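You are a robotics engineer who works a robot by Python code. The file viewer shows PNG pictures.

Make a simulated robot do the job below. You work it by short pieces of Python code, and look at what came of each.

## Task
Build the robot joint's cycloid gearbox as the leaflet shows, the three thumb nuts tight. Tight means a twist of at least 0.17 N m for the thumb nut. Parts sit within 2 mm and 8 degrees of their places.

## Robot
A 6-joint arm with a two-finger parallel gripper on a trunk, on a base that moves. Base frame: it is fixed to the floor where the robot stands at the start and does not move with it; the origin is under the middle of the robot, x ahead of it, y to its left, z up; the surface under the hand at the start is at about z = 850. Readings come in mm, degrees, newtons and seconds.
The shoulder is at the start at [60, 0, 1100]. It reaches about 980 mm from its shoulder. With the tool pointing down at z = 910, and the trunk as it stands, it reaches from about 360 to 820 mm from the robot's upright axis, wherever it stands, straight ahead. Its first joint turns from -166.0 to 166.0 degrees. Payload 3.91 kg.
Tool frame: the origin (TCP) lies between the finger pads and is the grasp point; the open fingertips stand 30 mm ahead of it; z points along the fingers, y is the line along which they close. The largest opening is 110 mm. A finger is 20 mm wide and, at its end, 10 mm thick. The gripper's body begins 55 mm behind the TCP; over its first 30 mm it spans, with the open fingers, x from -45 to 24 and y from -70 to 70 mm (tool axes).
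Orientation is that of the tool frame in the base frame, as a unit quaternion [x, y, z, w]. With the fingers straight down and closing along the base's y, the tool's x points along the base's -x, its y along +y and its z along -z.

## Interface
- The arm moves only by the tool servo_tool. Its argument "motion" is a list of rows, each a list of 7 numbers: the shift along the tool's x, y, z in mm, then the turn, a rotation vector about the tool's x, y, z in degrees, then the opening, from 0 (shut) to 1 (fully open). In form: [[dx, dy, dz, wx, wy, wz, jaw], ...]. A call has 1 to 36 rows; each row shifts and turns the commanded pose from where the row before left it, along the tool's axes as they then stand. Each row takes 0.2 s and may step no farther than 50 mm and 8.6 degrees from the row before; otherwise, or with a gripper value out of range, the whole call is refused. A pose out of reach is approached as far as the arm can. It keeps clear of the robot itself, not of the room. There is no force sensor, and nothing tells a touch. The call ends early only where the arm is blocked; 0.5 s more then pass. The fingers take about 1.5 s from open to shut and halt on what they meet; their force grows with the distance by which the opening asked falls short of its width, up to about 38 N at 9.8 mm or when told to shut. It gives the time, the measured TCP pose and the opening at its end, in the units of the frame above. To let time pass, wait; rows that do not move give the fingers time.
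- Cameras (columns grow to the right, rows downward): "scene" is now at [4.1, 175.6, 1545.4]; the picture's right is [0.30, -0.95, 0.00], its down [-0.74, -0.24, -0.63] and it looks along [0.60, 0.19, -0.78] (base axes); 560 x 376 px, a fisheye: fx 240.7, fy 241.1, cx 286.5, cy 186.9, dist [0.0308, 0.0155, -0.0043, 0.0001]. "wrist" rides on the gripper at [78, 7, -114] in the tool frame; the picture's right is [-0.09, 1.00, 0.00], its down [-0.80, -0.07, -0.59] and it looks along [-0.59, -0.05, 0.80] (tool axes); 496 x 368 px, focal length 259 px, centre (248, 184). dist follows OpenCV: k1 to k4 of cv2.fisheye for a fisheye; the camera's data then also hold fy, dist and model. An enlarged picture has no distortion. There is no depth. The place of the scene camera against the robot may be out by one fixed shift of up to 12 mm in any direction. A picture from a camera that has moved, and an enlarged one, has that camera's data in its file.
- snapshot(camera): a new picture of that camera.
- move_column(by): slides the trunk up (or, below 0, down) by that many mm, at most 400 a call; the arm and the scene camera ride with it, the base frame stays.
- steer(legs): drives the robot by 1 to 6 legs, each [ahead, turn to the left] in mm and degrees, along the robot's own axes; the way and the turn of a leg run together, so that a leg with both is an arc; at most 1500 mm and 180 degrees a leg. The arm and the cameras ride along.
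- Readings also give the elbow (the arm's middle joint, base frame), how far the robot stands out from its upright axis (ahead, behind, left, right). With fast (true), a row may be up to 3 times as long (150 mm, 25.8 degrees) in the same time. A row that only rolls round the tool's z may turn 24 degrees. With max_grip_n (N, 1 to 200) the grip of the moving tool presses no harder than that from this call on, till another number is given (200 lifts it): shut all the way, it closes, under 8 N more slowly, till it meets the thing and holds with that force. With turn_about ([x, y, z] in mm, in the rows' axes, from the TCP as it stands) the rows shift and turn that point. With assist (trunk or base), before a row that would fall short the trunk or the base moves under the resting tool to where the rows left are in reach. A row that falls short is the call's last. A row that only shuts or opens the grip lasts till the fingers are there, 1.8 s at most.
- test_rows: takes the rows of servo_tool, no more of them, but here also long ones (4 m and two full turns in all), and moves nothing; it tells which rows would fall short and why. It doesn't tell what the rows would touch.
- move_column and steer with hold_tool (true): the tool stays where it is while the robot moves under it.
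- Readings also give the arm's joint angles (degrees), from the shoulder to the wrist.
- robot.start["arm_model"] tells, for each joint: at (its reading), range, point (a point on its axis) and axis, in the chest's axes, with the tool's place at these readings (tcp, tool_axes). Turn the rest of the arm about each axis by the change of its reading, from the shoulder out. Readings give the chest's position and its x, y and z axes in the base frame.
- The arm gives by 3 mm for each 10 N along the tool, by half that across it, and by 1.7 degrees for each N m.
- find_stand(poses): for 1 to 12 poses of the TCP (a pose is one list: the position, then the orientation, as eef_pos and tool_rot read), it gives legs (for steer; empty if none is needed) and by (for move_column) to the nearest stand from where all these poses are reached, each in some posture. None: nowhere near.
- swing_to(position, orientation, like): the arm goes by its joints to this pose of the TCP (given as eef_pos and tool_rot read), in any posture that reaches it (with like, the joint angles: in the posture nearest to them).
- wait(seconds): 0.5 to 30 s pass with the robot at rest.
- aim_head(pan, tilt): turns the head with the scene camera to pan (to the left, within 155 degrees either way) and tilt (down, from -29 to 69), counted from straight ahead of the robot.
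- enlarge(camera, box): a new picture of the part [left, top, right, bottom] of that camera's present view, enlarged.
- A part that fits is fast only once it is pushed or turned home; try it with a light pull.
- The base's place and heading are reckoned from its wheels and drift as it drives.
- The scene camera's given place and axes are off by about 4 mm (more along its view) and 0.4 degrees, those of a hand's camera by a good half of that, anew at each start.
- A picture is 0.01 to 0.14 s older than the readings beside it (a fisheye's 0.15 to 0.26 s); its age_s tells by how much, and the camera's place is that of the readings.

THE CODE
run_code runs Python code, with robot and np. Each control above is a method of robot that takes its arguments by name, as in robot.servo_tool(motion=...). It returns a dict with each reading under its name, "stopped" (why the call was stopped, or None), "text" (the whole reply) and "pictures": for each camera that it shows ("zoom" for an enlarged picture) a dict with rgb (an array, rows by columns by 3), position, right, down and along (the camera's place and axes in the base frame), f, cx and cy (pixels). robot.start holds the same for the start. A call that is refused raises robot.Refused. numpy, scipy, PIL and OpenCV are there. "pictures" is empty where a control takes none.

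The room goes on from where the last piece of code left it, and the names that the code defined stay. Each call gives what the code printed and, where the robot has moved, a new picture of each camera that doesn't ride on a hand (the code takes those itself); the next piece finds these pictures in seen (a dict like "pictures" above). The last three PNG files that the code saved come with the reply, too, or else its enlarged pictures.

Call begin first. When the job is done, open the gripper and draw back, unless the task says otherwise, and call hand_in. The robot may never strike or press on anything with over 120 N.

Request:
begin()

```text
The code runs in /workdir/runs/start0.
time: 0.0
eef_pos: [484.1, -64.2, 1175.5]
tool_rot: [0.0, 1.0, -0.001, 0.0]
width: 109.9
joint angles: [8.6, 5.5, 0.0, 108.2, 0.0, 66.3, -8.6]
elbow: [134.9, -10.0, 1493.5]
trunk travel left (down, up): [-525.0, 85.0]
robot x, y, heading: [-3.7, 1.3, -0.0]
stands out: [531.0, 260.0, 265.0, 263.0]
chest position: [0.9, -0.3, 1100.2]
chest axes: [[1.0, 0.0, -0.0001], [0.0, 1.0, 0.0], [0.0001, 0.0, 1.0]]
head pan, tilt: [17.6, 51.0]
at 0 s; pictures: scene
```

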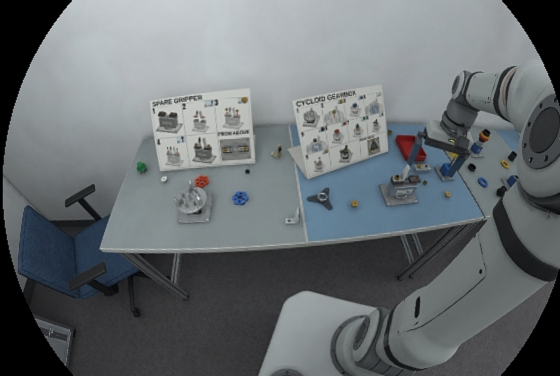

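```python
print(robot.start.keys())
print(robot.start['arm_model'])
print(robot.start['text'])
r=robot.enlarge(camera='scene', box=[285,80,395,185])
print({k:v for k,v in r['pictures']['zoom'].items() if k!='rgb'}, r['pictures']['zoom']['rgb'].shape)
r=robot.enlarge(camera='scene', box=[120,140,300,250])
r=robot.enlarge(camera='scene', box=[290,110,530,250])
```

```text
dict_keys(['stopped', 'text', 'time', 'eef_pos', 'tool_rot', 'width', 'joint angles', 'elbow', 'trunk travel left (down, up)', 'robot x, y, heading', 'stands out', 'chest position', 'chest axes', 'head pan, tilt', 'pictures', 'arm_model'])
{'at': [8.58, 5.52, 0.0, 108.17, 0.0, 66.3, -8.58], 'range': [[-164.0, 164.0], [-84.0, 118.0], [0.0, 0.0], [2.0, 147.0], [-164.0, 164.0], [-115.0, 115.0], [-172.0, 172.0]], 'point': [[59.9, 0.0, -159.8], [59.9, 0.0, 0.2], [71.3, -1.7, 119.6], [135.1, -11.4, 394.7], [257.4, -29.8, 381.7], [485.2, -64.2, 280.6], [485.2, -64.2, 210.6]], 'axis': [[0.0001, 0.0, -1.0], [0.1492, 0.9888, 0.0], [0.0, 0.0, 0.0], [0.1492, 0.9888, 0.0], [0.9055, -0.1366, -0.4018], [0.1492, 0.9888, 0.0], [0.0002, 0.0, -1.0]], 'slides': [False, False, False, False, False, False, False], 'tcp': [485.2, -64.2, 75.6], 'tool_axes': [[-1.0, 0.0, -0.0002], [0.0, 1.0, 0.0], [0.0002, 0.0, -1.0]]}
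time: 0.0
eef_pos: [484.1, -64.2, 1175.5]
tool_rot: [0.0, 1.0, -0.001, 0.0]
width: 109.9
joint angles: [8.6, 5.5, 0.0, 108.2, 0.0, 66.3, -8.6]
elbow: [134.9, -10.0, 1493.5]
trunk travel left (down, up): [-525.0, 85.0]
robot x, y, heading: [-3.7, 1.3, -0.0]
stands out: [531.0, 260.0, 265.0, 263.0]
chest position: [0.9, -0.3, 1100.2]
chest axes: [[1.0, 0.0, -0.0001], [0.0, 1.0, 0.0], [0.0001, 0.0, 1.0]]
head pan, tilt: [17.6, 51.0]
{'position': array([   4.1,  175.6, 1545.4]), 'right': array([ 0.3029, -0.953 ,  0.    ]), 'down': array([-0.7404, -0.2354, -0.6296]), 'along': array([ 0.6   ,  0.1907, -0.7769]), 'f': 1078.4, 'cx': 7.0, 'cy': 556.0, 'age_s': 0.194} (560, 560, 3)
at 0 s; pictures: 002_zoom.png, 003_zoom.png, 004_zoom.png
```

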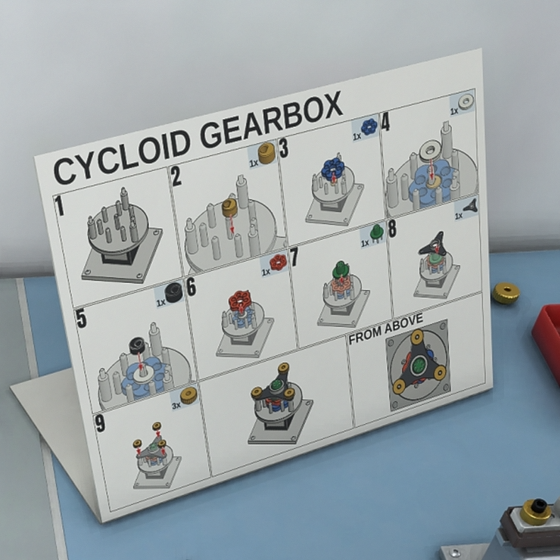

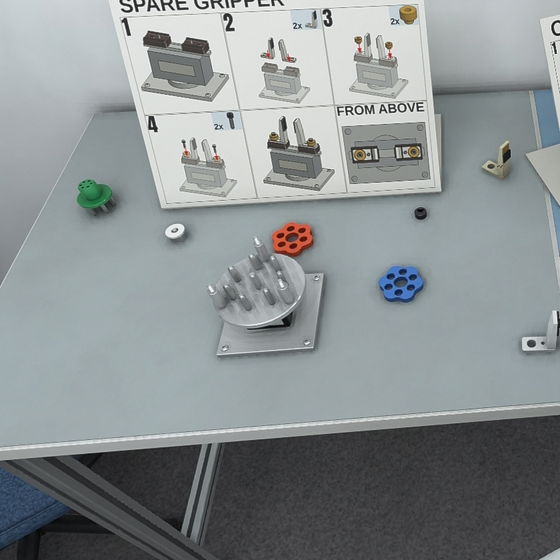

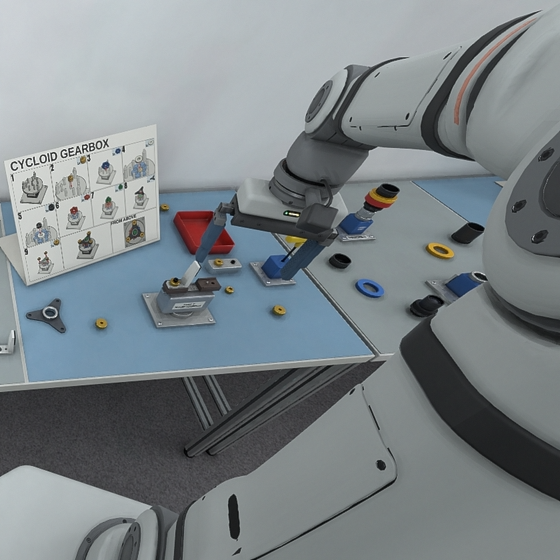

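```python
r=robot.enlarge(camera='scene', box=[295,100,345,150])
r=robot.enlarge(camera='scene', box=[338,92,388,142])
r=robot.enlarge(camera='scene', box=[300,132,350,182])
```

```text
at 0 s; pictures: 005_zoom.png, 006_zoom.png, 007_zoom.png
```

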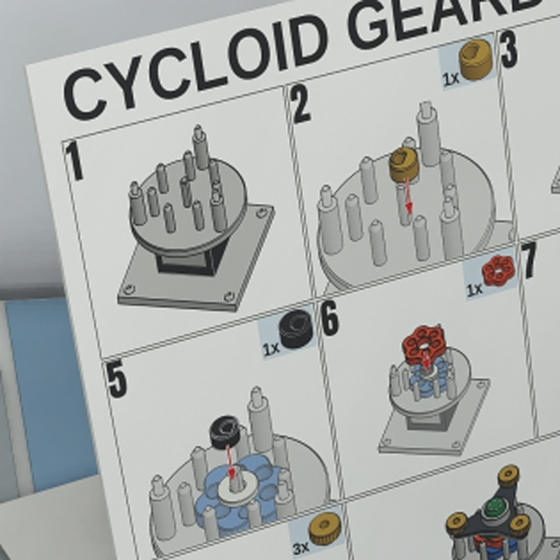

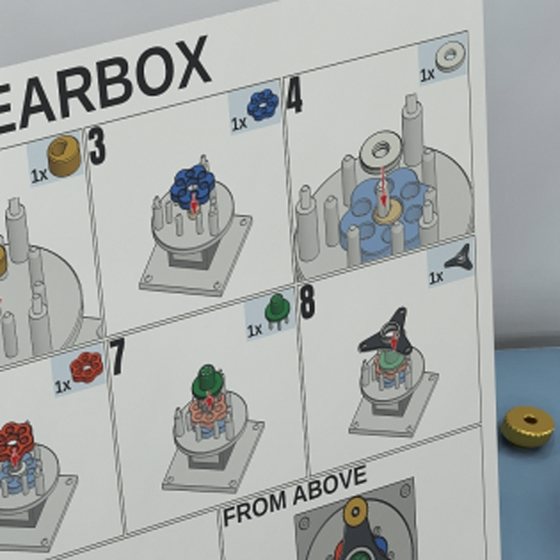

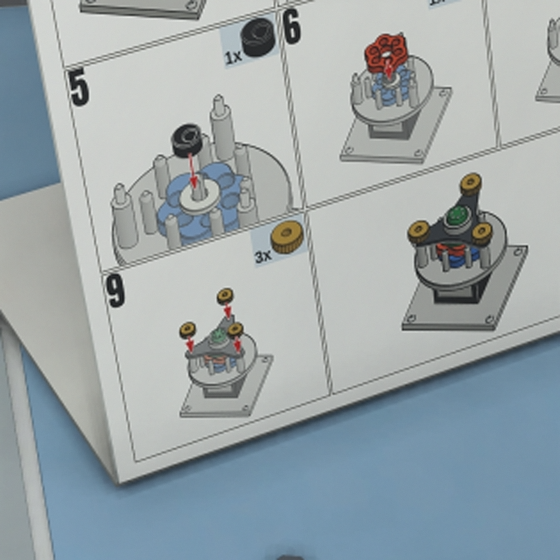

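```python
r=robot.enlarge(camera='scene', box=[342,122,392,172])
r=robot.enlarge(camera='scene', box=[165,175,225,235])
from PIL import Image
r=robot.snapshot(camera='wrist')
print({k:v for k,v in r['pictures']['wrist'].items() if k!='rgb'})
Image.fromarray(r['pictures']['wrist']['rgb']).save('w.png')
import time
```

```text
{'position': array([ 405.6,  -56.2, 1289.6]), 'right': array([8.770e-02, 9.961e-01, 7.000e-04]), 'down': array([ 0.8013, -0.0709,  0.594 ]), 'along': array([ 0.5918, -0.0515, -0.8045]), 'f': 259.3, 'cx': 248.0, 'cy': 184.0, 'age_s': 0.037}
at 0 s; pictures: w.png
```

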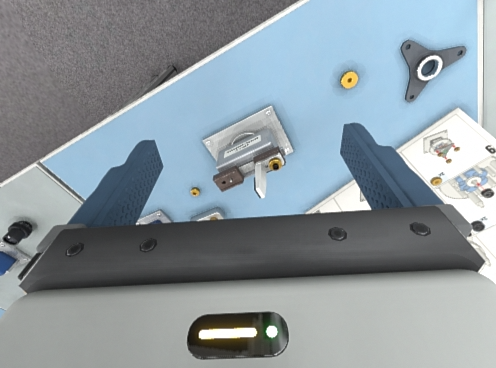

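```python
lib = r'''
import numpy as np, cv2, time
from PIL import Image
from scipy.spatial.transform import Rotation as Rot
from scipy.optimize import least_squares
np.set_printoptions(precision=2, suppress=True, linewidth=160)
def camR(p):
    R=np.stack([p['right'],p['down'],p['along']],1).astype(float)
    u,s,vt=np.linalg.svd(R); return u@vt
def ray(p,uv):
    uv=np.asarray(uv,float).reshape(-1,2)
    fx=p['f']; fy=p.get('fy',fx)
    if p.get('dist') is not None and p.get('model','')!='pinhole' and np.any(np.array(p.get('dist'))!=0):
        K=np.array([[fx,0,p['cx']],[0,fy,p['cy']],[0,0,1.]])
        n=cv2.fisheye.undistortPoints(uv.reshape(-1,1,2),K,np.array(p['dist'],float)).reshape(-1,2)
    else:
        n=(uv-[p['cx'],p['cy']])/[fx,fy]
    d=np.c_[n,np.ones(len(n))]@camR(p).T
    return d/np.linalg.norm(d,axis=1,keepdims=True)
def onz(p,uv,z):
    d=ray(p,uv); o=np.array(p['position'],float)
    t=(z-o[2])/d[:,2]
    P=o+d*t[:,None]
    return P[0] if np.ndim(uv)==1 else P
def proj(p,P):
    P0=np.asarray(P,float); P=P0.reshape(-1,3)
    c=(P-np.array(p['position']))@camR(p)
    fx=p['f']; fy=p.get('fy',fx)
    if p.get('dist') is not None:
        K=np.array([[fx,0,p['cx']],[0,fy,p['cy']],[0,0,1.]])
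        uv=cv2.fisheye.distortPoints((c[:,:2]/c[:,2:]).reshape(-1,1,2),K,np.array(p['dist'],float)).reshape(-1,2)
    else:
        uv=c[:,:2]/c[:,2:]*[fx,fy]+[p['cx'],p['cy']]
    return uv[0] if P0.ndim==1 else uv
def tri(obs):
    A=np.zeros((3,3)); b=np.zeros(3)
    for p,uv in obs:
        d=ray(p,uv)[0]; M=np.eye(3)-np.outer(d,d); A+=M; b+=M@np.array(p['position'])
    X=np.linalg.solve(A,b)
    res=[np.linalg.norm(np.cross(X-np.array(p['position']),ray(p,uv)[0])) for p,uv in obs]
    return X,np.array(res)
def save(im,name):
    if isinstance(im,dict): im=im['rgb']
    Image.fromarray(np.ascontiguousarray(im)).save(name)
def info(p): return {k:v for k,v in p.items() if k!='rgb'}
'''
open('lib.py','w').write(lib); exec(lib)
s=robot.snapshot(camera='scene')['pictures']['scene']; print(info(s))
for n,uv in dict(tl=(101,250),tm=(306,241),tr=(484,219),bl=(141,137),base=(194,212),green=(141,168),washer=(164,179),red=(201,182),blue=(240,198),black=(247,171),cover=(321,198),nut1=(354,204),nut2=(448,195),nut3=(389,132),small=(425,183),leafL=(309,179),leafR=(388,151),sl=(160,171),sr=(255,163)).items():
    print(n,onz(s,uv,850))
```

```text
{'position': array([   4.1,  175.6, 1545.4]), 'right': array([ 0.3 , -0.95,  0.  ]), 'down': array([-0.74, -0.24, -0.63]), 'along': array([ 0.6 ,  0.19, -0.78]), 'f': 240.7, 'cx': 286.5, 'cy': 186.9, 'fy': 241.1, 'dist': array([ 0.03,  0.02, -0.  ,  0.  ]), 'model': 'fisheye', 'age_s': 0.194}
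tl [ 50.47 905.92 850.  ]
tm [348.48 219.72 850.  ]
tr [ 626.09 -484.36  850.  ]
bl [ 630.5  1175.62  850.  ]
base [330.34 627.52 850.  ]
green [ 446.71 1005.14  850.  ]
washer [427.14 844.22 850.  ]
red [462.87 674.35 850.  ]
blue [440.78 491.34 850.  ]
black [570.94 520.24 850.  ]
cover [529.82 212.05 850.  ]
nut1 [539.39  90.56 850.  ]
nut2 [ 704.01 -309.42  850.  ]
nut3 [1031.76  -34.63  850.  ]
small [ 737.15 -200.88  850.  ]
leafL [604.35 275.92 850.  ]
leafR [880.45 -29.51 850.  ]
sl [459.81 893.22 850.  ]
sr [621.63 506.72 850.  ]
at 0 s; pictures: none, as the robot has not moved
```

```python
r=robot.enlarge(camera='scene', box=[380,120,470,210])
r=robot.enlarge(camera='scene', box=[405,160,465,220])
r=robot.enlarge(camera='scene', box=[455,110,545,200])
```

```text
at 0 s; pictures: 012_zoom.png, 013_zoom.png, 014_zoom.png
```

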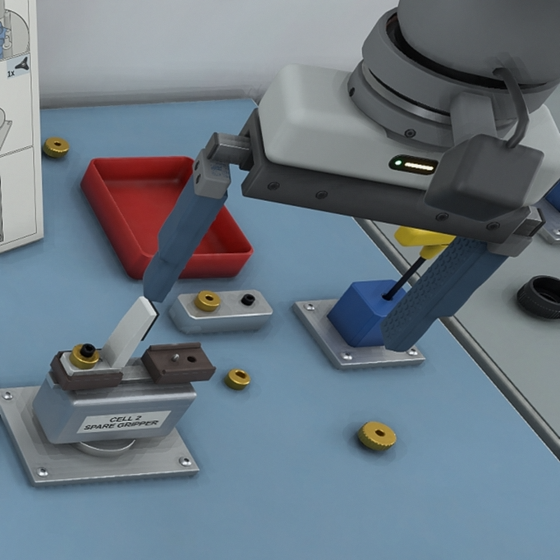

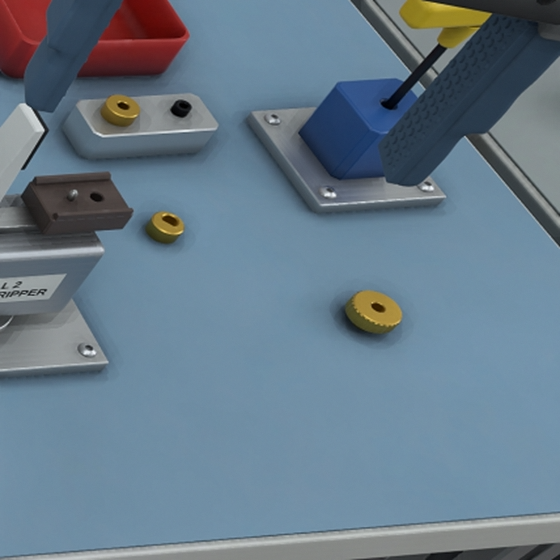

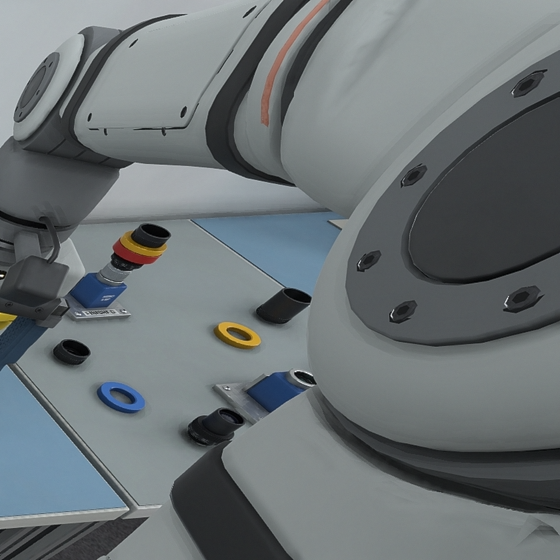

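```python
lib2 = r'''
ST={'last':None,'jaw':1.0}
def pose(r=None):
    r=r or ST['last']
    return np.array(r['eef_pos'],float), Rot.from_quat(r['tool_rot']).as_matrix()
def upd(r):
    if 'eef_pos' in r: ST['last']=r
    if r.get('stopped'): print('STOPPED:',r['stopped'])
    return r
def Rdown(yaw):
    # yaw 0: tool x = -base x, tool y = +base y
    return Rot.from_euler('z',yaw,degrees=True).as_matrix()@np.diag([-1.,1,-1])
def yawof(R): return np.degrees(np.arctan2(-R[1,0],-R[0,0]))
def tiltof(R):
    return np.degrees(np.array([R[0,2],R[1,2]]))
def mkrows(p0,R0,p1,R1,jaw,step=40,rstep=7,nmin=1):
    rv=Rot.from_matrix(R0.T@R1).as_rotvec()
    n=int(max(nmin,np.ceil(np.linalg.norm(p1-p0)/step),np.ceil(np.degrees(np.linalg.norm(rv))/rstep)))
    rows=[];R=R0.copy();dR=Rot.from_rotvec(rv/n).as_matrix()
    for i in range(n):
        rows.append(list(R.T@((p1-p0)/n))+list(np.degrees(rv/n))+[jaw]); R=R@dR
    return [[float(x) for x in r] for r in rows]
def send(rows,**kw):
    for i in range(0,len(rows),36):
        r=upd(robot.servo_tool(motion=rows[i:i+36],**kw))
        if r.get('stopped'): break
    return r
def show(r=None):
    r=r or ST['last']; p,R=pose(r)
    print('t',r['time'],'pos',p,'yaw %.2f'%yawof(R),'tilt',tiltof(R),'w',r['width'],'j',np.array(r['joint angles']),'base',r['robot x, y, heading'],'chest',r['chest position'])
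'''
open('lib2.py','w').write(lib2); exec(lib2)
ST['last']=robot.start
show()
r=send([[0,0,0,0,0,0,1]]); show(); print(r['text']); print(r.keys()); print(repr(r['eef_pos']),repr(r['tool_rot']))
for i in range(3):
    r=send([[0,0,0,0,0,0,1]]); show()
for i in range(3):
    r=send([[0,0,-10,0,0,0,1]]); show()
for i in range(4):
    r=send([[0,0.3,0,0,0,0,1]]); show()
```

```text
t 0.0 pos [ 484.1  -64.2 1175.5] yaw -0.00 tilt [ 0.   -0.11] w 109.9 j [  8.6   5.5   0.  108.2   0.   66.3  -8.6] base [-3.7, 1.3, -0.0] chest [0.9, -0.3, 1100.2]
t 0.3 pos [ 484.2  -64.2 1175.5] yaw -0.00 tilt [ 0.   -0.11] w 109.9 j [  8.6   5.5   0.  108.2   0.   66.3  -8.6] base [-3.7, 1.3, -0.0] chest [0.9, -0.3, 1100.2]
time: 0.3
eef_pos: [484.2, -64.2, 1175.5]
tool_rot: [0.0, 1.0, -0.001, 0.0]
width: 109.9
joint angles: [8.6, 5.5, 0.0, 108.2, 0.0, 66.3, -8.6]
elbow: [135.2, -9.6, 1493.5]
joints allow a turn about the tool's z of: [180.0, -160.0]
trunk travel left (down, up): [-525.0, 85.0]
robot x, y, heading: [-3.7, 1.3, -0.0]
stands out: [531.0, 260.0, 265.0, 263.0]
chest position: [0.9, -0.3, 1100.2]
chest axes: [[1.0, 0.0, -0.0001], [0.0, 1.0, 0.0], [0.0001, 0.0, 1.0]]
head pan, tilt: [17.6, 51.0]
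dict_keys(['stopped', 'text', 'time', 'eef_pos', 'tool_rot', 'width', 'joint angles', 'elbow', "joints allow a turn about the tool's z of", 'trunk travel left (down, up)', 'robot x, y, heading', 'stands out', 'chest position', 'chest axes', 'head pan, tilt', 'pictures'])
[484.2, -64.2, 1175.5] [0.0, 1.0, -0.001, 0.0]
t 0.6 pos [ 484.2  -64.2 1175.5] yaw -0.00 tilt [ 0.   -0.11] w 109.9 j [  8.6   5.5   0.  108.2   0.   66.3  -8.6] base [-3.7, 1.3, -0.0] chest [0.9, -0.3, 1100.2]
t 0.9 pos [ 484.1  -64.2 1175.5] yaw -0.00 tilt [ 0.   -0.11] w 109.9 j [  8.6   5.5   0.  108.2   0.   66.3  -8.6] base [-3.7, 1.3, -0.0] chest [0.9, -0.3, 1100.2]
t 1.2 pos [ 484.1  -64.2 1175.5] yaw -0.00 tilt [ 0.   -0.11] w 109.9 j [  8.6   5.5   0.  108.2   0.   66.3  -8.6] base [-3.7, 1.3, -0.0] chest [0.9, -0.3, 1100.2]
t 1.8 pos [ 485.7  -64.7 1185.5] yaw -0.00 tilt [ 0.   -0.11] w 109.9 j [  8.6   5.1   0.  107.1   0.   67.8  -8.6] base [-3.7, 1.3, -0.0] chest [0.8, -0.3, 1100.2]
t 2.4 pos [ 485.8  -63.5 1195.1] yaw -0.00 tilt [ 0.   -0.11] w 109.9 j [  8.6   4.7   0.  105.9   0.   69.4  -8.6] base [-3.7, 1.3, -0.0] chest [0.8, -0.3, 1100.2]
t 3.1 pos [ 485.9  -64.5 1205. ] yaw -0.00 tilt [ 0.   -0.11] w 109.9 j [  8.6   4.4   0.  104.7   0.   70.9  -8.6] base [-3.7, 1.3, -0.0] chest [1.1, -0.3, 1100.2]
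t 3.3 pos [ 485.6  -64.5 1205. ] yaw -0.00 tilt [ 0.   -0.11] w 109.9 j [  8.6   4.4   0.  104.7   0.   70.9  -8.6] base [-3.7, 1.3, -0.0] chest [0.8, -0.3, 1100.2]
t 4.0 pos [ 485.4  -63.9 1204.8] yaw -0.00 tilt [ 0.   -0.11] w 109.9 j [  8.4   4.4   0.  104.8   0.   70.8  -8.4] base [-3.7, 1.3, -0.0] chest [0.9, -0.2, 1100.2]
t 4.2 pos [ 485.4  -64.  1204.8] yaw -0.00 tilt [ 0.   -0.11] w 109.9 j [  8.4   4.4   0.  104.8   0.   70.8  -8.5] base [-3.7, 1.3, -0.0] chest [0.9, -0.3, 1100.2]
t 4.5 pos [ 485.4  -64.  1204.8] yaw -0.00 tilt [ 0.   -0.11] w 109.9 j [  8.5   4.4   0.  104.8   0.   70.8  -8.5] base [-3.7, 1.3, -0.0] chest [0.9, -0.3, 1100.2]
at 5 s; pictures: scene
```

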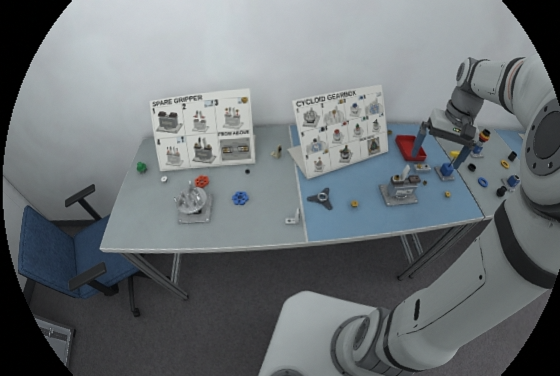

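```python
r=upd(robot.steer(legs=[[0,22.5]])); show(); print(r['text'])
ims=[]
for pan,tilt in [(0,69),(-60,69),(60,60)]:
    r=upd(robot.aim_head(pan=pan,tilt=tilt))
    s=robot.snapshot(camera='scene')['pictures']['scene']; ims.append(s); print(info(s))
    save(s,f'h{pan}.png')
r=upd(robot.aim_head(pan=0,tilt=45))
```

```text
t 6.7 pos [ 475.8  120.1 1204.7] yaw 22.15 tilt [0. 0.] w 109.9 j [  8.4   4.3   0.  104.8   0.   70.9  -8.4] base [0.1, -4.4, 22.3] chest [2.6, -5.1, 1099.5]
time: 6.7
eef_pos: [475.8, 120.1, 1204.7]
tool_rot: [-0.192, 0.981, 0.0, 0.0]
width: 109.9
joint angles: [8.4, 4.3, 0.0, 104.8, 0.0, 70.9, -8.4]
elbow: [124.0, 32.6, 1495.5]
trunk travel left (down, up): [-525.0, 85.0]
robot x, y, heading: [0.1, -4.4, 22.3]
stands out: [530.0, 260.0, 265.0, 263.0]
chest position: [2.6, -5.1, 1099.5]
chest axes: [[0.9259, 0.3777, 0.0], [-0.3777, 0.9259, 0.0], [0.0, 0.0, 1.0]]
head pan, tilt: [17.6, 51.0]
{'position': array([ -68.5,  127.1, 1522.8]), 'right': array([ 0.38, -0.93,  0.  ]), 'down': array([-0.86, -0.35, -0.36]), 'along': array([ 0.34,  0.14, -0.93]), 'f': 240.7, 'cx': 286.5, 'cy': 186.9, 'fy': 241.1, 'dist': array([ 0.03,  0.02, -0.  ,  0.  ]), 'model': 'fisheye', 'age_s': 0.22}
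{'position': array([ -76.8,   66.8, 1522.8]), 'right': array([-0.61, -0.79,  0.  ]), 'down': array([-0.74,  0.57, -0.36]), 'along': array([ 0.29, -0.22, -0.93]), 'f': 240.7, 'cx': 286.5, 'cy': 186.9, 'fy': 241.1, 'dist': array([ 0.03,  0.02, -0.  ,  0.  ]), 'model': 'fisheye', 'age_s': 0.222}
{'position': array([-114.8,  176.7, 1533. ]), 'right': array([ 0.99, -0.14, -0.  ]), 'down': array([-0.12, -0.86, -0.5 ]), 'along': array([ 0.07,  0.5 , -0.87]), 'f': 240.7, 'cx': 286.5, 'cy': 186.9, 'fy': 241.1, 'dist': array([ 0.03,  0.02, -0.  ,  0.  ]), 'model': 'fisheye', 'age_s': 0.225}
at 14 s; pictures: scene, h0.png, h-60.png, h60.png
```

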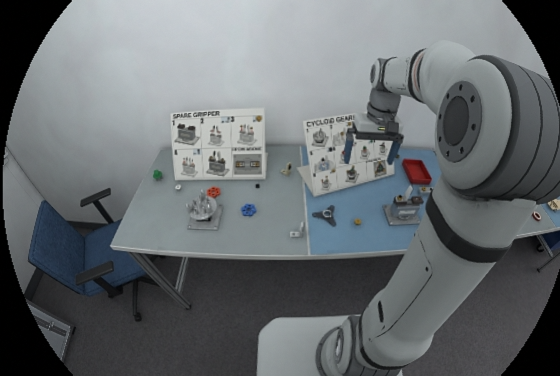

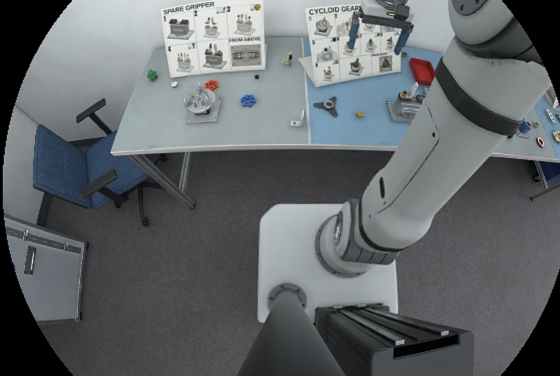

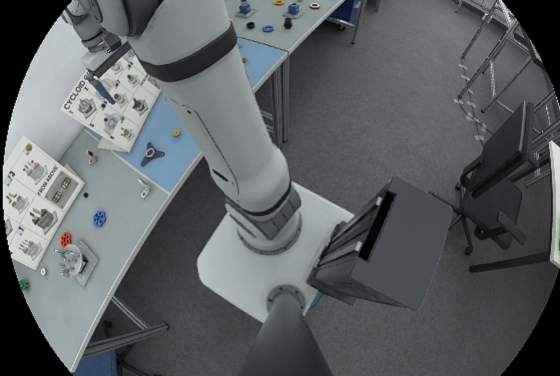

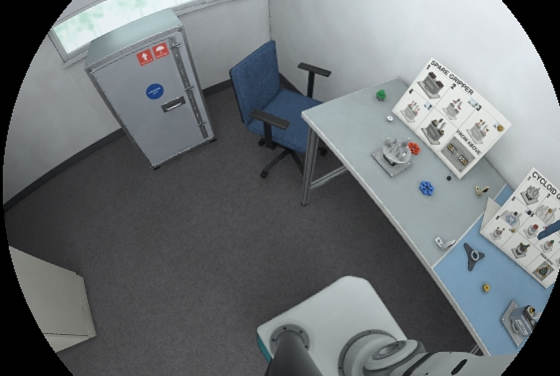

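```python
lib3 = r'''
TA=22.5
RT=Rot.from_euler('z',TA,degrees=True).as_matrix()
def B(u,v,z): return RT@np.array([u,v,z],float)
def T(P): return np.asarray(P)@RT
def Rt(yaw=0,pitch=0,roll=0):
    # yaw relative to table; pitch>0 leans fingers toward tool -x (away from camera side)
    return Rdown(TA+yaw)@Rot.from_euler('y',-pitch,degrees=True).as_matrix()@Rot.from_euler('x',roll,degrees=True).as_matrix()
def sync():
    p,R=pose(); ST['cp']=p; ST['cR']=R
def goto(p=None,R=None,jaw=None,step=40,rstep=7,nmin=1,quiet=False,pad=0,**kw):
    p=ST['cp'] if p is None else np.array(p,float); R=ST['cR'] if R is None else R
    if jaw is not None: ST['jaw']=jaw
    rows=mkrows(ST['cp'],ST['cR'],p,R,ST['jaw'],step,rstep,nmin)+[[0,0,0,0,0,0,float(ST['jaw'])]]*pad
    r=send(rows,**kw)
    ST['cp']=p.copy(); ST['cR']=R.copy()
    pm,Rm=pose()
    e=T(pm-p); er=T(np.degrees(Rot.from_matrix(Rm@R.T).as_rotvec()))
    if not quiet or r.get('stopped'): print('at',T(pm),'err',e,'rerr',er,'w',r['width'])
    if r.get('stopped'): print(r['text']); sync()
    return r
def rel(du=0,dv=0,dz=0,**kw): return goto(ST['cp']+B(du,dv,dz),**kw)
def snap(c='wrist'):
    r=robot.snapshot(camera=c); return r['pictures'][c]
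def zoom(c,box):
    r=robot.enlarge(camera=c,box=[int(round(b)) for b in box]); return r['pictures']['zoom']
def zoomat(c,P,half,p=None):
    p=p or snap(c); uv=proj(p,P); H,W=p['rgb'].shape[:2]
    x=min(max(uv[0],half),W-half); y=min(max(uv[1],half),H-half)
    return zoom(c,[x-half,y-half,x+half,y+half])
'''
open('lib3.py','w').write(lib3); exec(lib3)
sync()
goto(B(560,-130,1130),Rt(0,35))
w=snap(); save(w,'w.png'); show()
```

```text
at [ 558.94 -130.42 1130.9 ] err [-1.06 -0.42  0.9 ] rerr [-0.28  0.03  0.27] w 109.9
t 15.5 pos [ 566.3   93.4 1130.9] yaw 22.96 tilt [30.37 12.49] w 109.9 j [ 17.7   6.7   0.  120.6  28.6  21.5 -42.1] base [0.1, -4.4, 22.3] chest [2.5, -5.1, 1099.5]
at 15 s; pictures: scene, w.png
```

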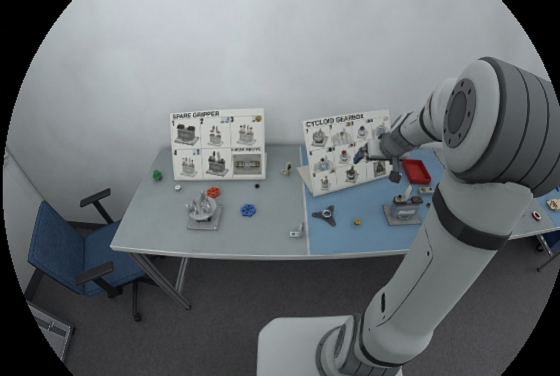

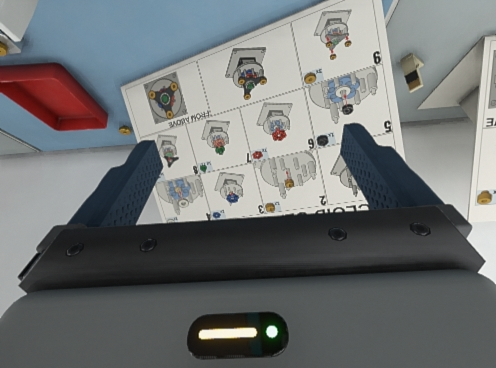

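```python
def z180(box,name):
    z=zoom('wrist',box); save(z['rgb'][::-1,::-1],name); return z
z180([130,62,200,132],'a.png'); z180([215,35,285,105],'b.png'); z180([305,55,385,135],'c.png')
```

```text
at 15 s; pictures: a.png, b.png, c.png
```

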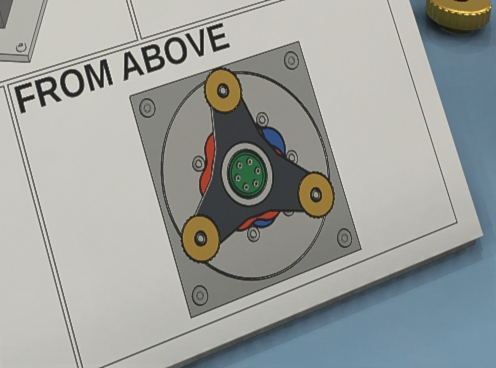

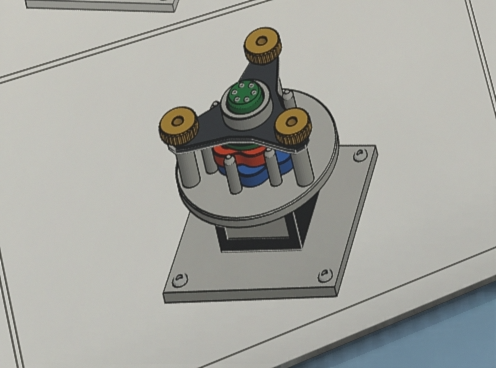

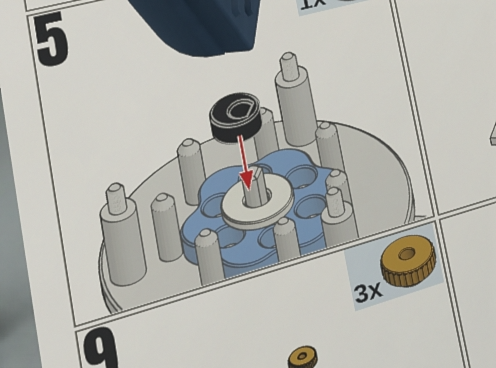

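```python
z180([250,140,325,215],'a.png'); z180([150,150,230,230],'b.png'); z180([190,85,310,205],'c.png')
```

```text
at 15 s; pictures: a.png, b.png, c.png
```

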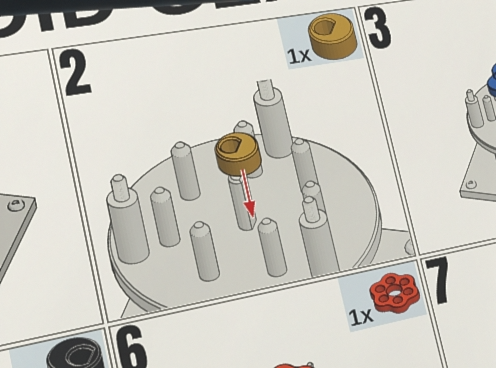

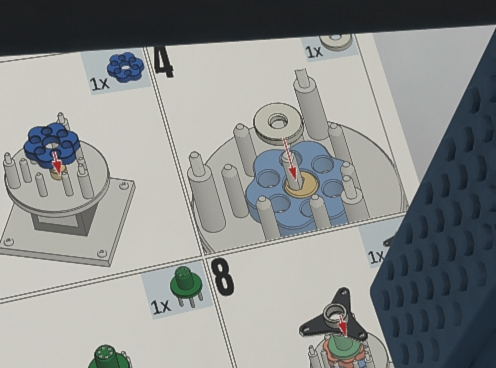

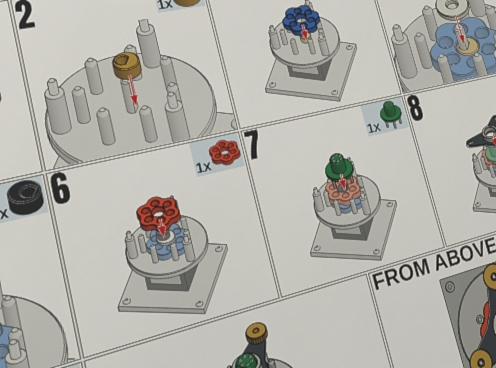

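```python
goto(B(470,-60,1200),Rt(0,0))
r=upd(robot.steer(legs=[[0,-90],[380,0],[0,90]])); sync(); show(); print(T(np.r_[r['robot x, y, heading'][:2],0]))
s=snap('scene')
for uv in [(150,250),(300,255)]: print(T(onz(s,uv,850)))
```

```text
at [ 469.23  -61.12 1200.8 ] err [-0.77 -1.12  0.8 ] rerr [-0.18 -0.31 -0.01] w 109.9
t 28.0 pos [ 599.5 -244.  1200.7] yaw 21.79 tilt [ 0.13 -0.09] w 109.9 j [  7.1   2.1   0.  108.1  -0.1  69.8  -7.5] base [145.8, -368.8, 21.6] chest [143.7, -368.9, 1099.3]
[  -6.43 -396.52    0.  ]
[400.47 240.59 850.  ]
[ 395.62 -297.93  850.  ]
at 28 s; pictures: scene
```

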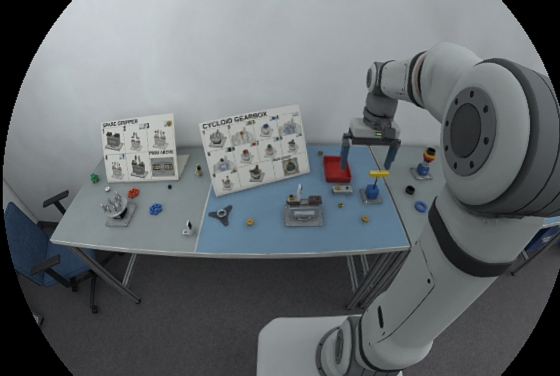

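```python
r=upd(robot.steer(legs=[[85,0]])); sync(); show(); print(T(np.r_[r['robot x, y, heading'][:2],0]))
s=snap('scene')
z1=zoomat('scene',B(940,-427,870),45,s); z2=zoomat('scene',B(580,-500,850),35,s)
w=snap(); save(w,'w.png')
```

```text
t 29.5 pos [ 680.2 -207.6 1200.5] yaw 22.15 tilt [-0.09 -0.13] w 109.9 j [  7.1   2.1   0.  108.1  -0.1  69.8  -7.5] base [221.7, -335.3, 21.7] chest [224.5, -335.1, 1101.0]
[  76.51 -394.62    0.  ]
at 29 s; pictures: scene, w.png
```

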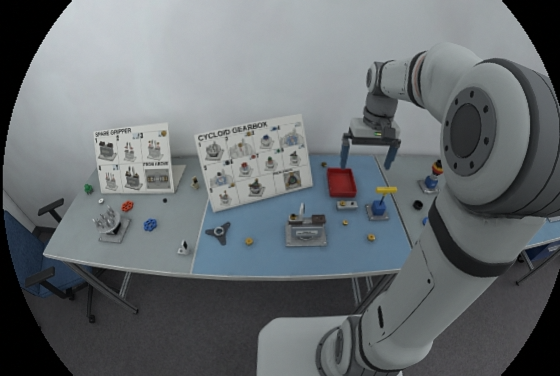

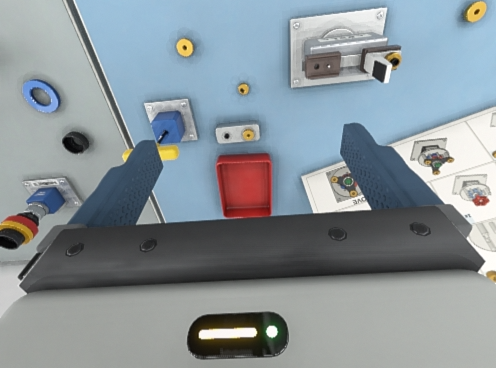

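```python
print('cam',tri([(s,(343,223)),(w,(243.5,89))]), T(tri([(s,(343,223)),(w,(243.5,89))])[0]))
print('nut2',T(tri([(s,(371,237)),(w,(184.5,47))])[0]))
print('hexkey',T(tri([(s,(386,190)),(w,(150,153))])[0]))
print('finger top',T(tri([(s,(301,202)),(w,(381,66))])[0]))
print('slide',T(tri([(s,(319,217)),(w,(322,66))])[0]))
print('blocknut',T(tri([(s,(343,204)),(w,(248,135))])[0]))
z1=zoomat('scene',B(940,-427,870),45,s); z2=zoomat('scene',B(580,-470,870),55,s); z3=zoomat('scene',pose()[0]+[0,0,50],50,s)
```

```text
cam (array([ 735.89, -195.12,  852.13]), array([3.02, 3.02])) [ 605.2  -461.88  852.13]
nut2 [ 527.43 -545.33  871.89]
hexkey [ 642.07 -600.2   986.59]
finger top [ 551.92 -301.43 1022.83]
slide [ 554.97 -355.14  957.37]
blocknut [ 677.46 -465.14  878.56]
at 29 s; pictures: 055_zoom.png, 056_zoom.png, 057_zoom.png
```

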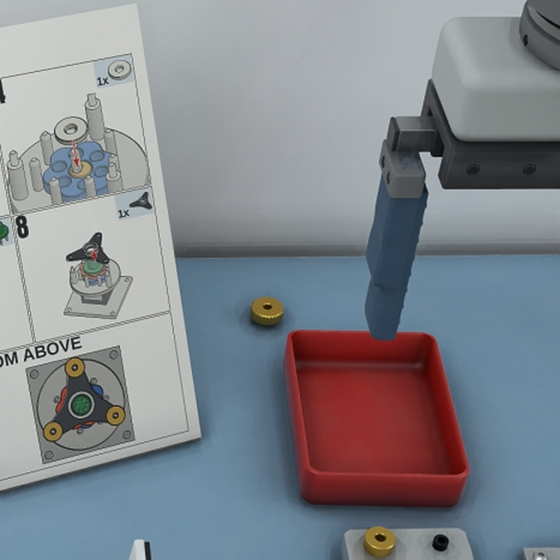

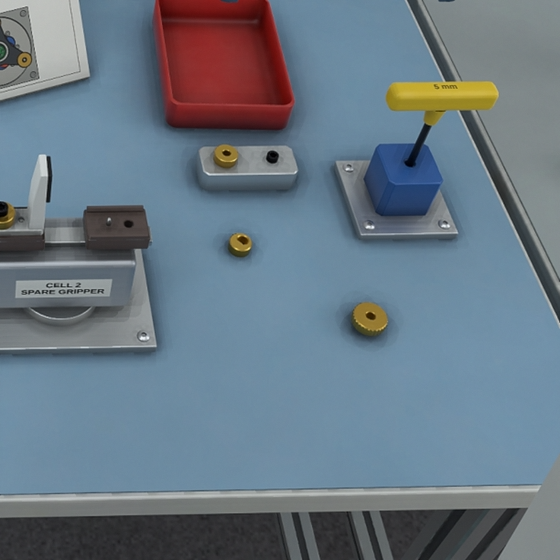

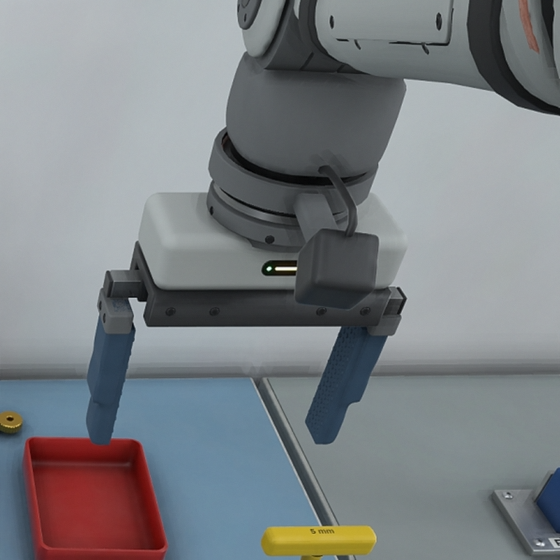

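```python
goto(B(600,-475,1060),Rt(0,0))
goto(B(600,-475,990),Rt(0,0),jaw=0.5)
w1=snap(); save(w1,'w.png')
zc1=zoomat('wrist',B(605,-463,858),25,w1); zn1=zoomat('wrist',B(530,-548,858),30,w1)
save(zc1,'a.png'); save(zn1,'b.png'); print(info(zc1)); print(repr(zc1['right']), repr(zc1['position']))
```

```text
at [ 597.46 -475.1  1059.4 ] err [-2.54 -0.1  -0.6 ] rerr [-0.04 -0.22  0.1 ] w 109.9
at [ 599.31 -475.87  990.1 ] err [-0.69 -0.87  0.1 ] rerr [-0.02 -0.11  0.1 ] w 64.8
{'position': array([ 660.3, -233.3, 1104.8]), 'right': array([-0.3 ,  0.95, -0.  ]), 'down': array([0.77, 0.24, 0.6 ]), 'along': array([ 0.57,  0.18, -0.8 ]), 'f': 1908.7, 'cx': 152.3, 'cy': 802.2, 'age_s': 0.037}
array([-0.3 ,  0.95, -0.  ]) array([ 660.3, -233.3, 1104.8])
at 32 s; pictures: scene, w.png, a.png, b.png
```

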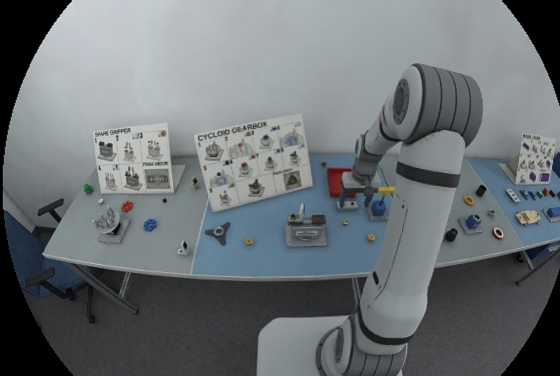

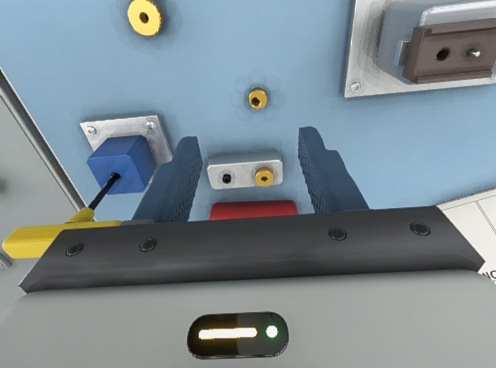

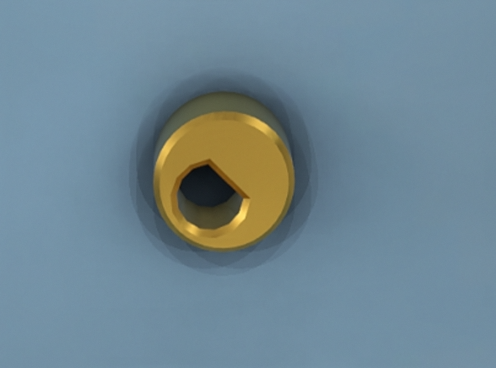

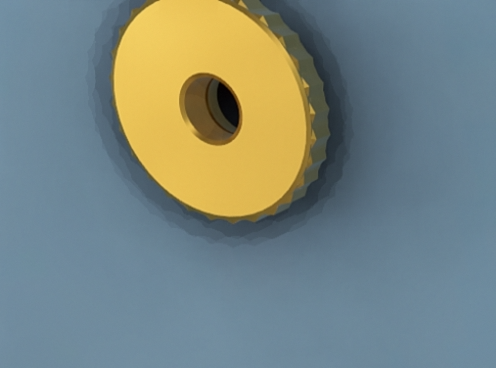

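```python
views=[]
def grab(tag,pts,half=30):
    w=snap(); d={'w':w,'r':ST['last'],'cp':ST['cp'].copy(),'cR':ST['cR'].copy(),'tag':tag}
    for n,P in pts.items():
        uv=proj(w,P)
        if 15<uv[0]<481 and 15<uv[1]<200: d[n]=zoomat('wrist',P,half,w)
    return d
PT=dict(cam=B(605,-463,856),nut=B(530,-548,856))
for (u,v,z,yaw) in [(600,-475,990,0),(560,-475,990,0),(530,-475,990,0),(530,-500,990,-30),(540,-480,1040,-60),(560,-480,1080,-90),(560,-480,1080,-30),(560,-480,1080,30),(560,-480,1080,75),(560,-480,1080,0),(570,-480,960,0),(600,-468,940,0),(600,-468,915,0)]:
    goto(B(u,v,z),Rt(yaw),jaw=0.5,pad=1)
    views.append(grab('cal',PT))
    print([k for k in views[-1] if k in PT])
def sheet(ims,name,cols=4,scale=0.5):
    ims=[cv2.resize(i['rgb'] if isinstance(i,dict) else i,None,fx=scale,fy=scale,interpolation=cv2.INTER_AREA) for i in ims]
    h=max(i.shape[0] for i in ims); w=max(i.shape[1] for i in ims)
    rows=(len(ims)+cols-1)//cols
    S=np.zeros((rows*h,cols*w,3),np.uint8)
    for k,i in enumerate(ims): S[(k//cols)*h:(k//cols)*h+i.shape[0],(k%cols)*w:(k%cols)*w+i.shape[1]]=i
    save(S,name)
sheet([v['cam'] for v in views if 'cam' in v],'a.png'); sheet([v['nut'] for v in views if 'nut' in v],'b.png'); save(views[-1]['w'],'w.png')
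```

```text
at [ 599.31 -475.87  990.4 ] err [-0.69 -0.87  0.4 ] rerr [-0.02 -0.11  0.1 ] w 54.8
['cam', 'nut']
at [ 559.62 -474.48  990.6 ] err [-0.38  0.52  0.6 ] rerr [-0.04 -0.22  0.23] w 54.8
['cam', 'nut']
at [ 527.92 -474.98  990.2 ] err [-2.08  0.02  0.2 ] rerr [-0.04 -0.22  0.1 ] w 54.8
['cam', 'nut']
at [ 528.61 -500.49  990.5 ] err [-1.39 -0.49  0.5 ] rerr [ 0.1  -0.05 -0.07] w 54.8
['cam', 'nut']
at [ 538.93 -479.22 1040.6 ] err [-1.07  0.78  0.6 ] rerr [-0.24 -0.1  -0.17] w 54.8
['cam', 'nut']
at [ 559.36 -479.56 1080.7 ] err [-0.64  0.44  0.7 ] rerr [-0.16  0.03 -0.07] w 54.8
['cam', 'nut']
at [ 559.27 -479.52 1080.3 ] err [-0.73  0.48  0.3 ] rerr [-0.15 -0.05  0.05] w 54.8
['cam', 'nut']
at [ 559.81 -480.29 1080.  ] err [-0.19 -0.29  0.  ] rerr [ 0.13 -0.22  0.32] w 54.8
['cam', 'nut']
at [ 558.91 -480.13 1079.8 ] err [-1.09 -0.13 -0.2 ] rerr [-0.1  -0.05  0.37] w 54.8
['cam']
at [ 558.79 -480.41 1079.5 ] err [-1.21 -0.41 -0.5 ] rerr [ 0.22 -0.04 -0.13] w 54.8
['cam', 'nut']
at [ 568.49 -478.69  960.7 ] err [-1.51  1.31  0.7 ] rerr [-0.18 -0.31 -0.01] w 54.8
['cam', 'nut']
at [ 599.77 -467.18  940.8 ] err [-0.23  0.82  0.8 ] rerr [-0.18 -0.31 -0.01] w 54.8
['cam', 'nut']
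at [ 598.65 -467.8   916.2 ] err [-1.35  0.2   1.2 ] rerr [-0.18 -0.31 -0.01] w 54.8
['cam', 'nut']
at 50 s; pictures: scene, a.png, b.png, w.png
```

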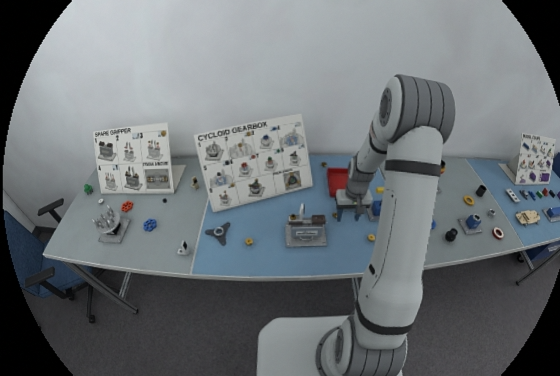

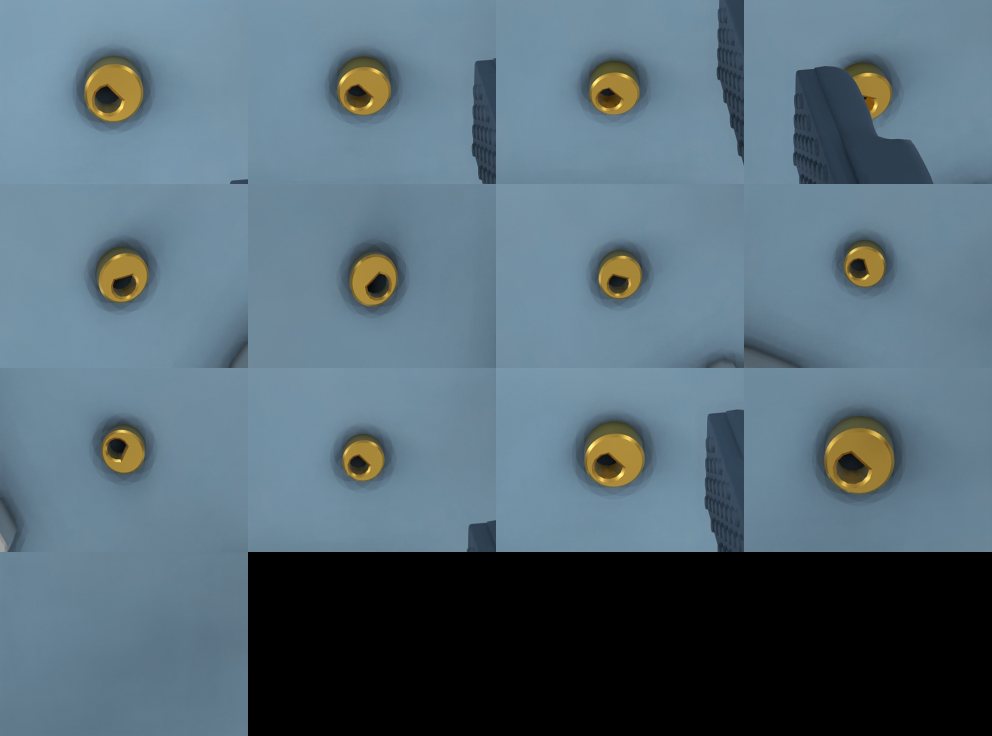

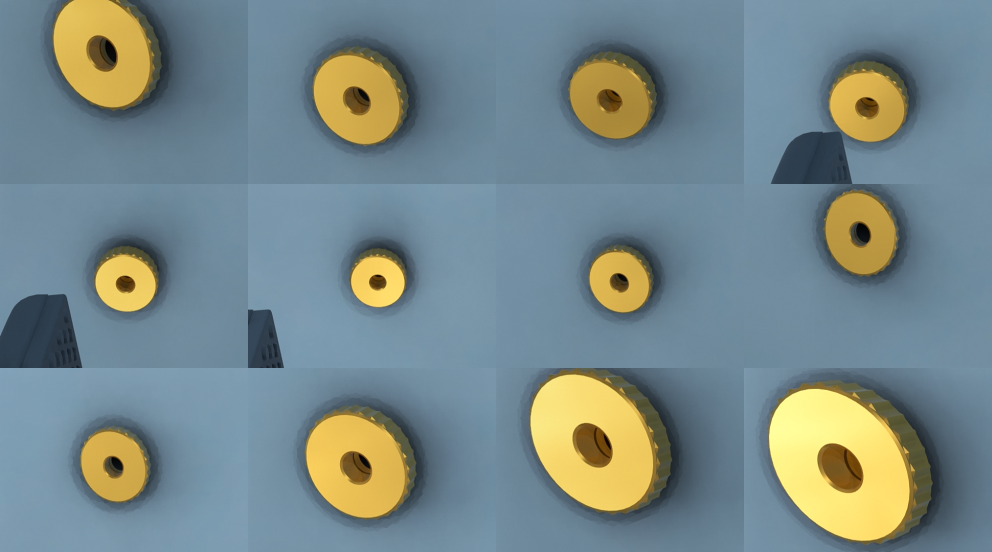

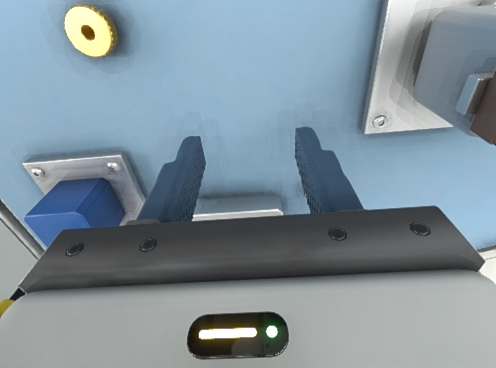

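```python
w=snap(); save(w,'w.png'); print(proj(w,PT['cam'])); show()
s=snap('scene'); z=zoomat('scene',PT['cam'],35,s); save(z,'a.png'); save(views[-2]['w'],'b.png')
```

```text
[252.51 135.8 ]
t 50.0 pos [ 732.1 -203.1  916.2] yaw 22.49 tilt [ 0.36 -0.05] w 54.8 j [  8.1  31.7   0.  117.4  -0.4  30.6  -8.6] base [221.7, -335.3, 21.7] chest [223.4, -335.5, 1100.0]
at 50 s; pictures: w.png, a.png, b.png
```

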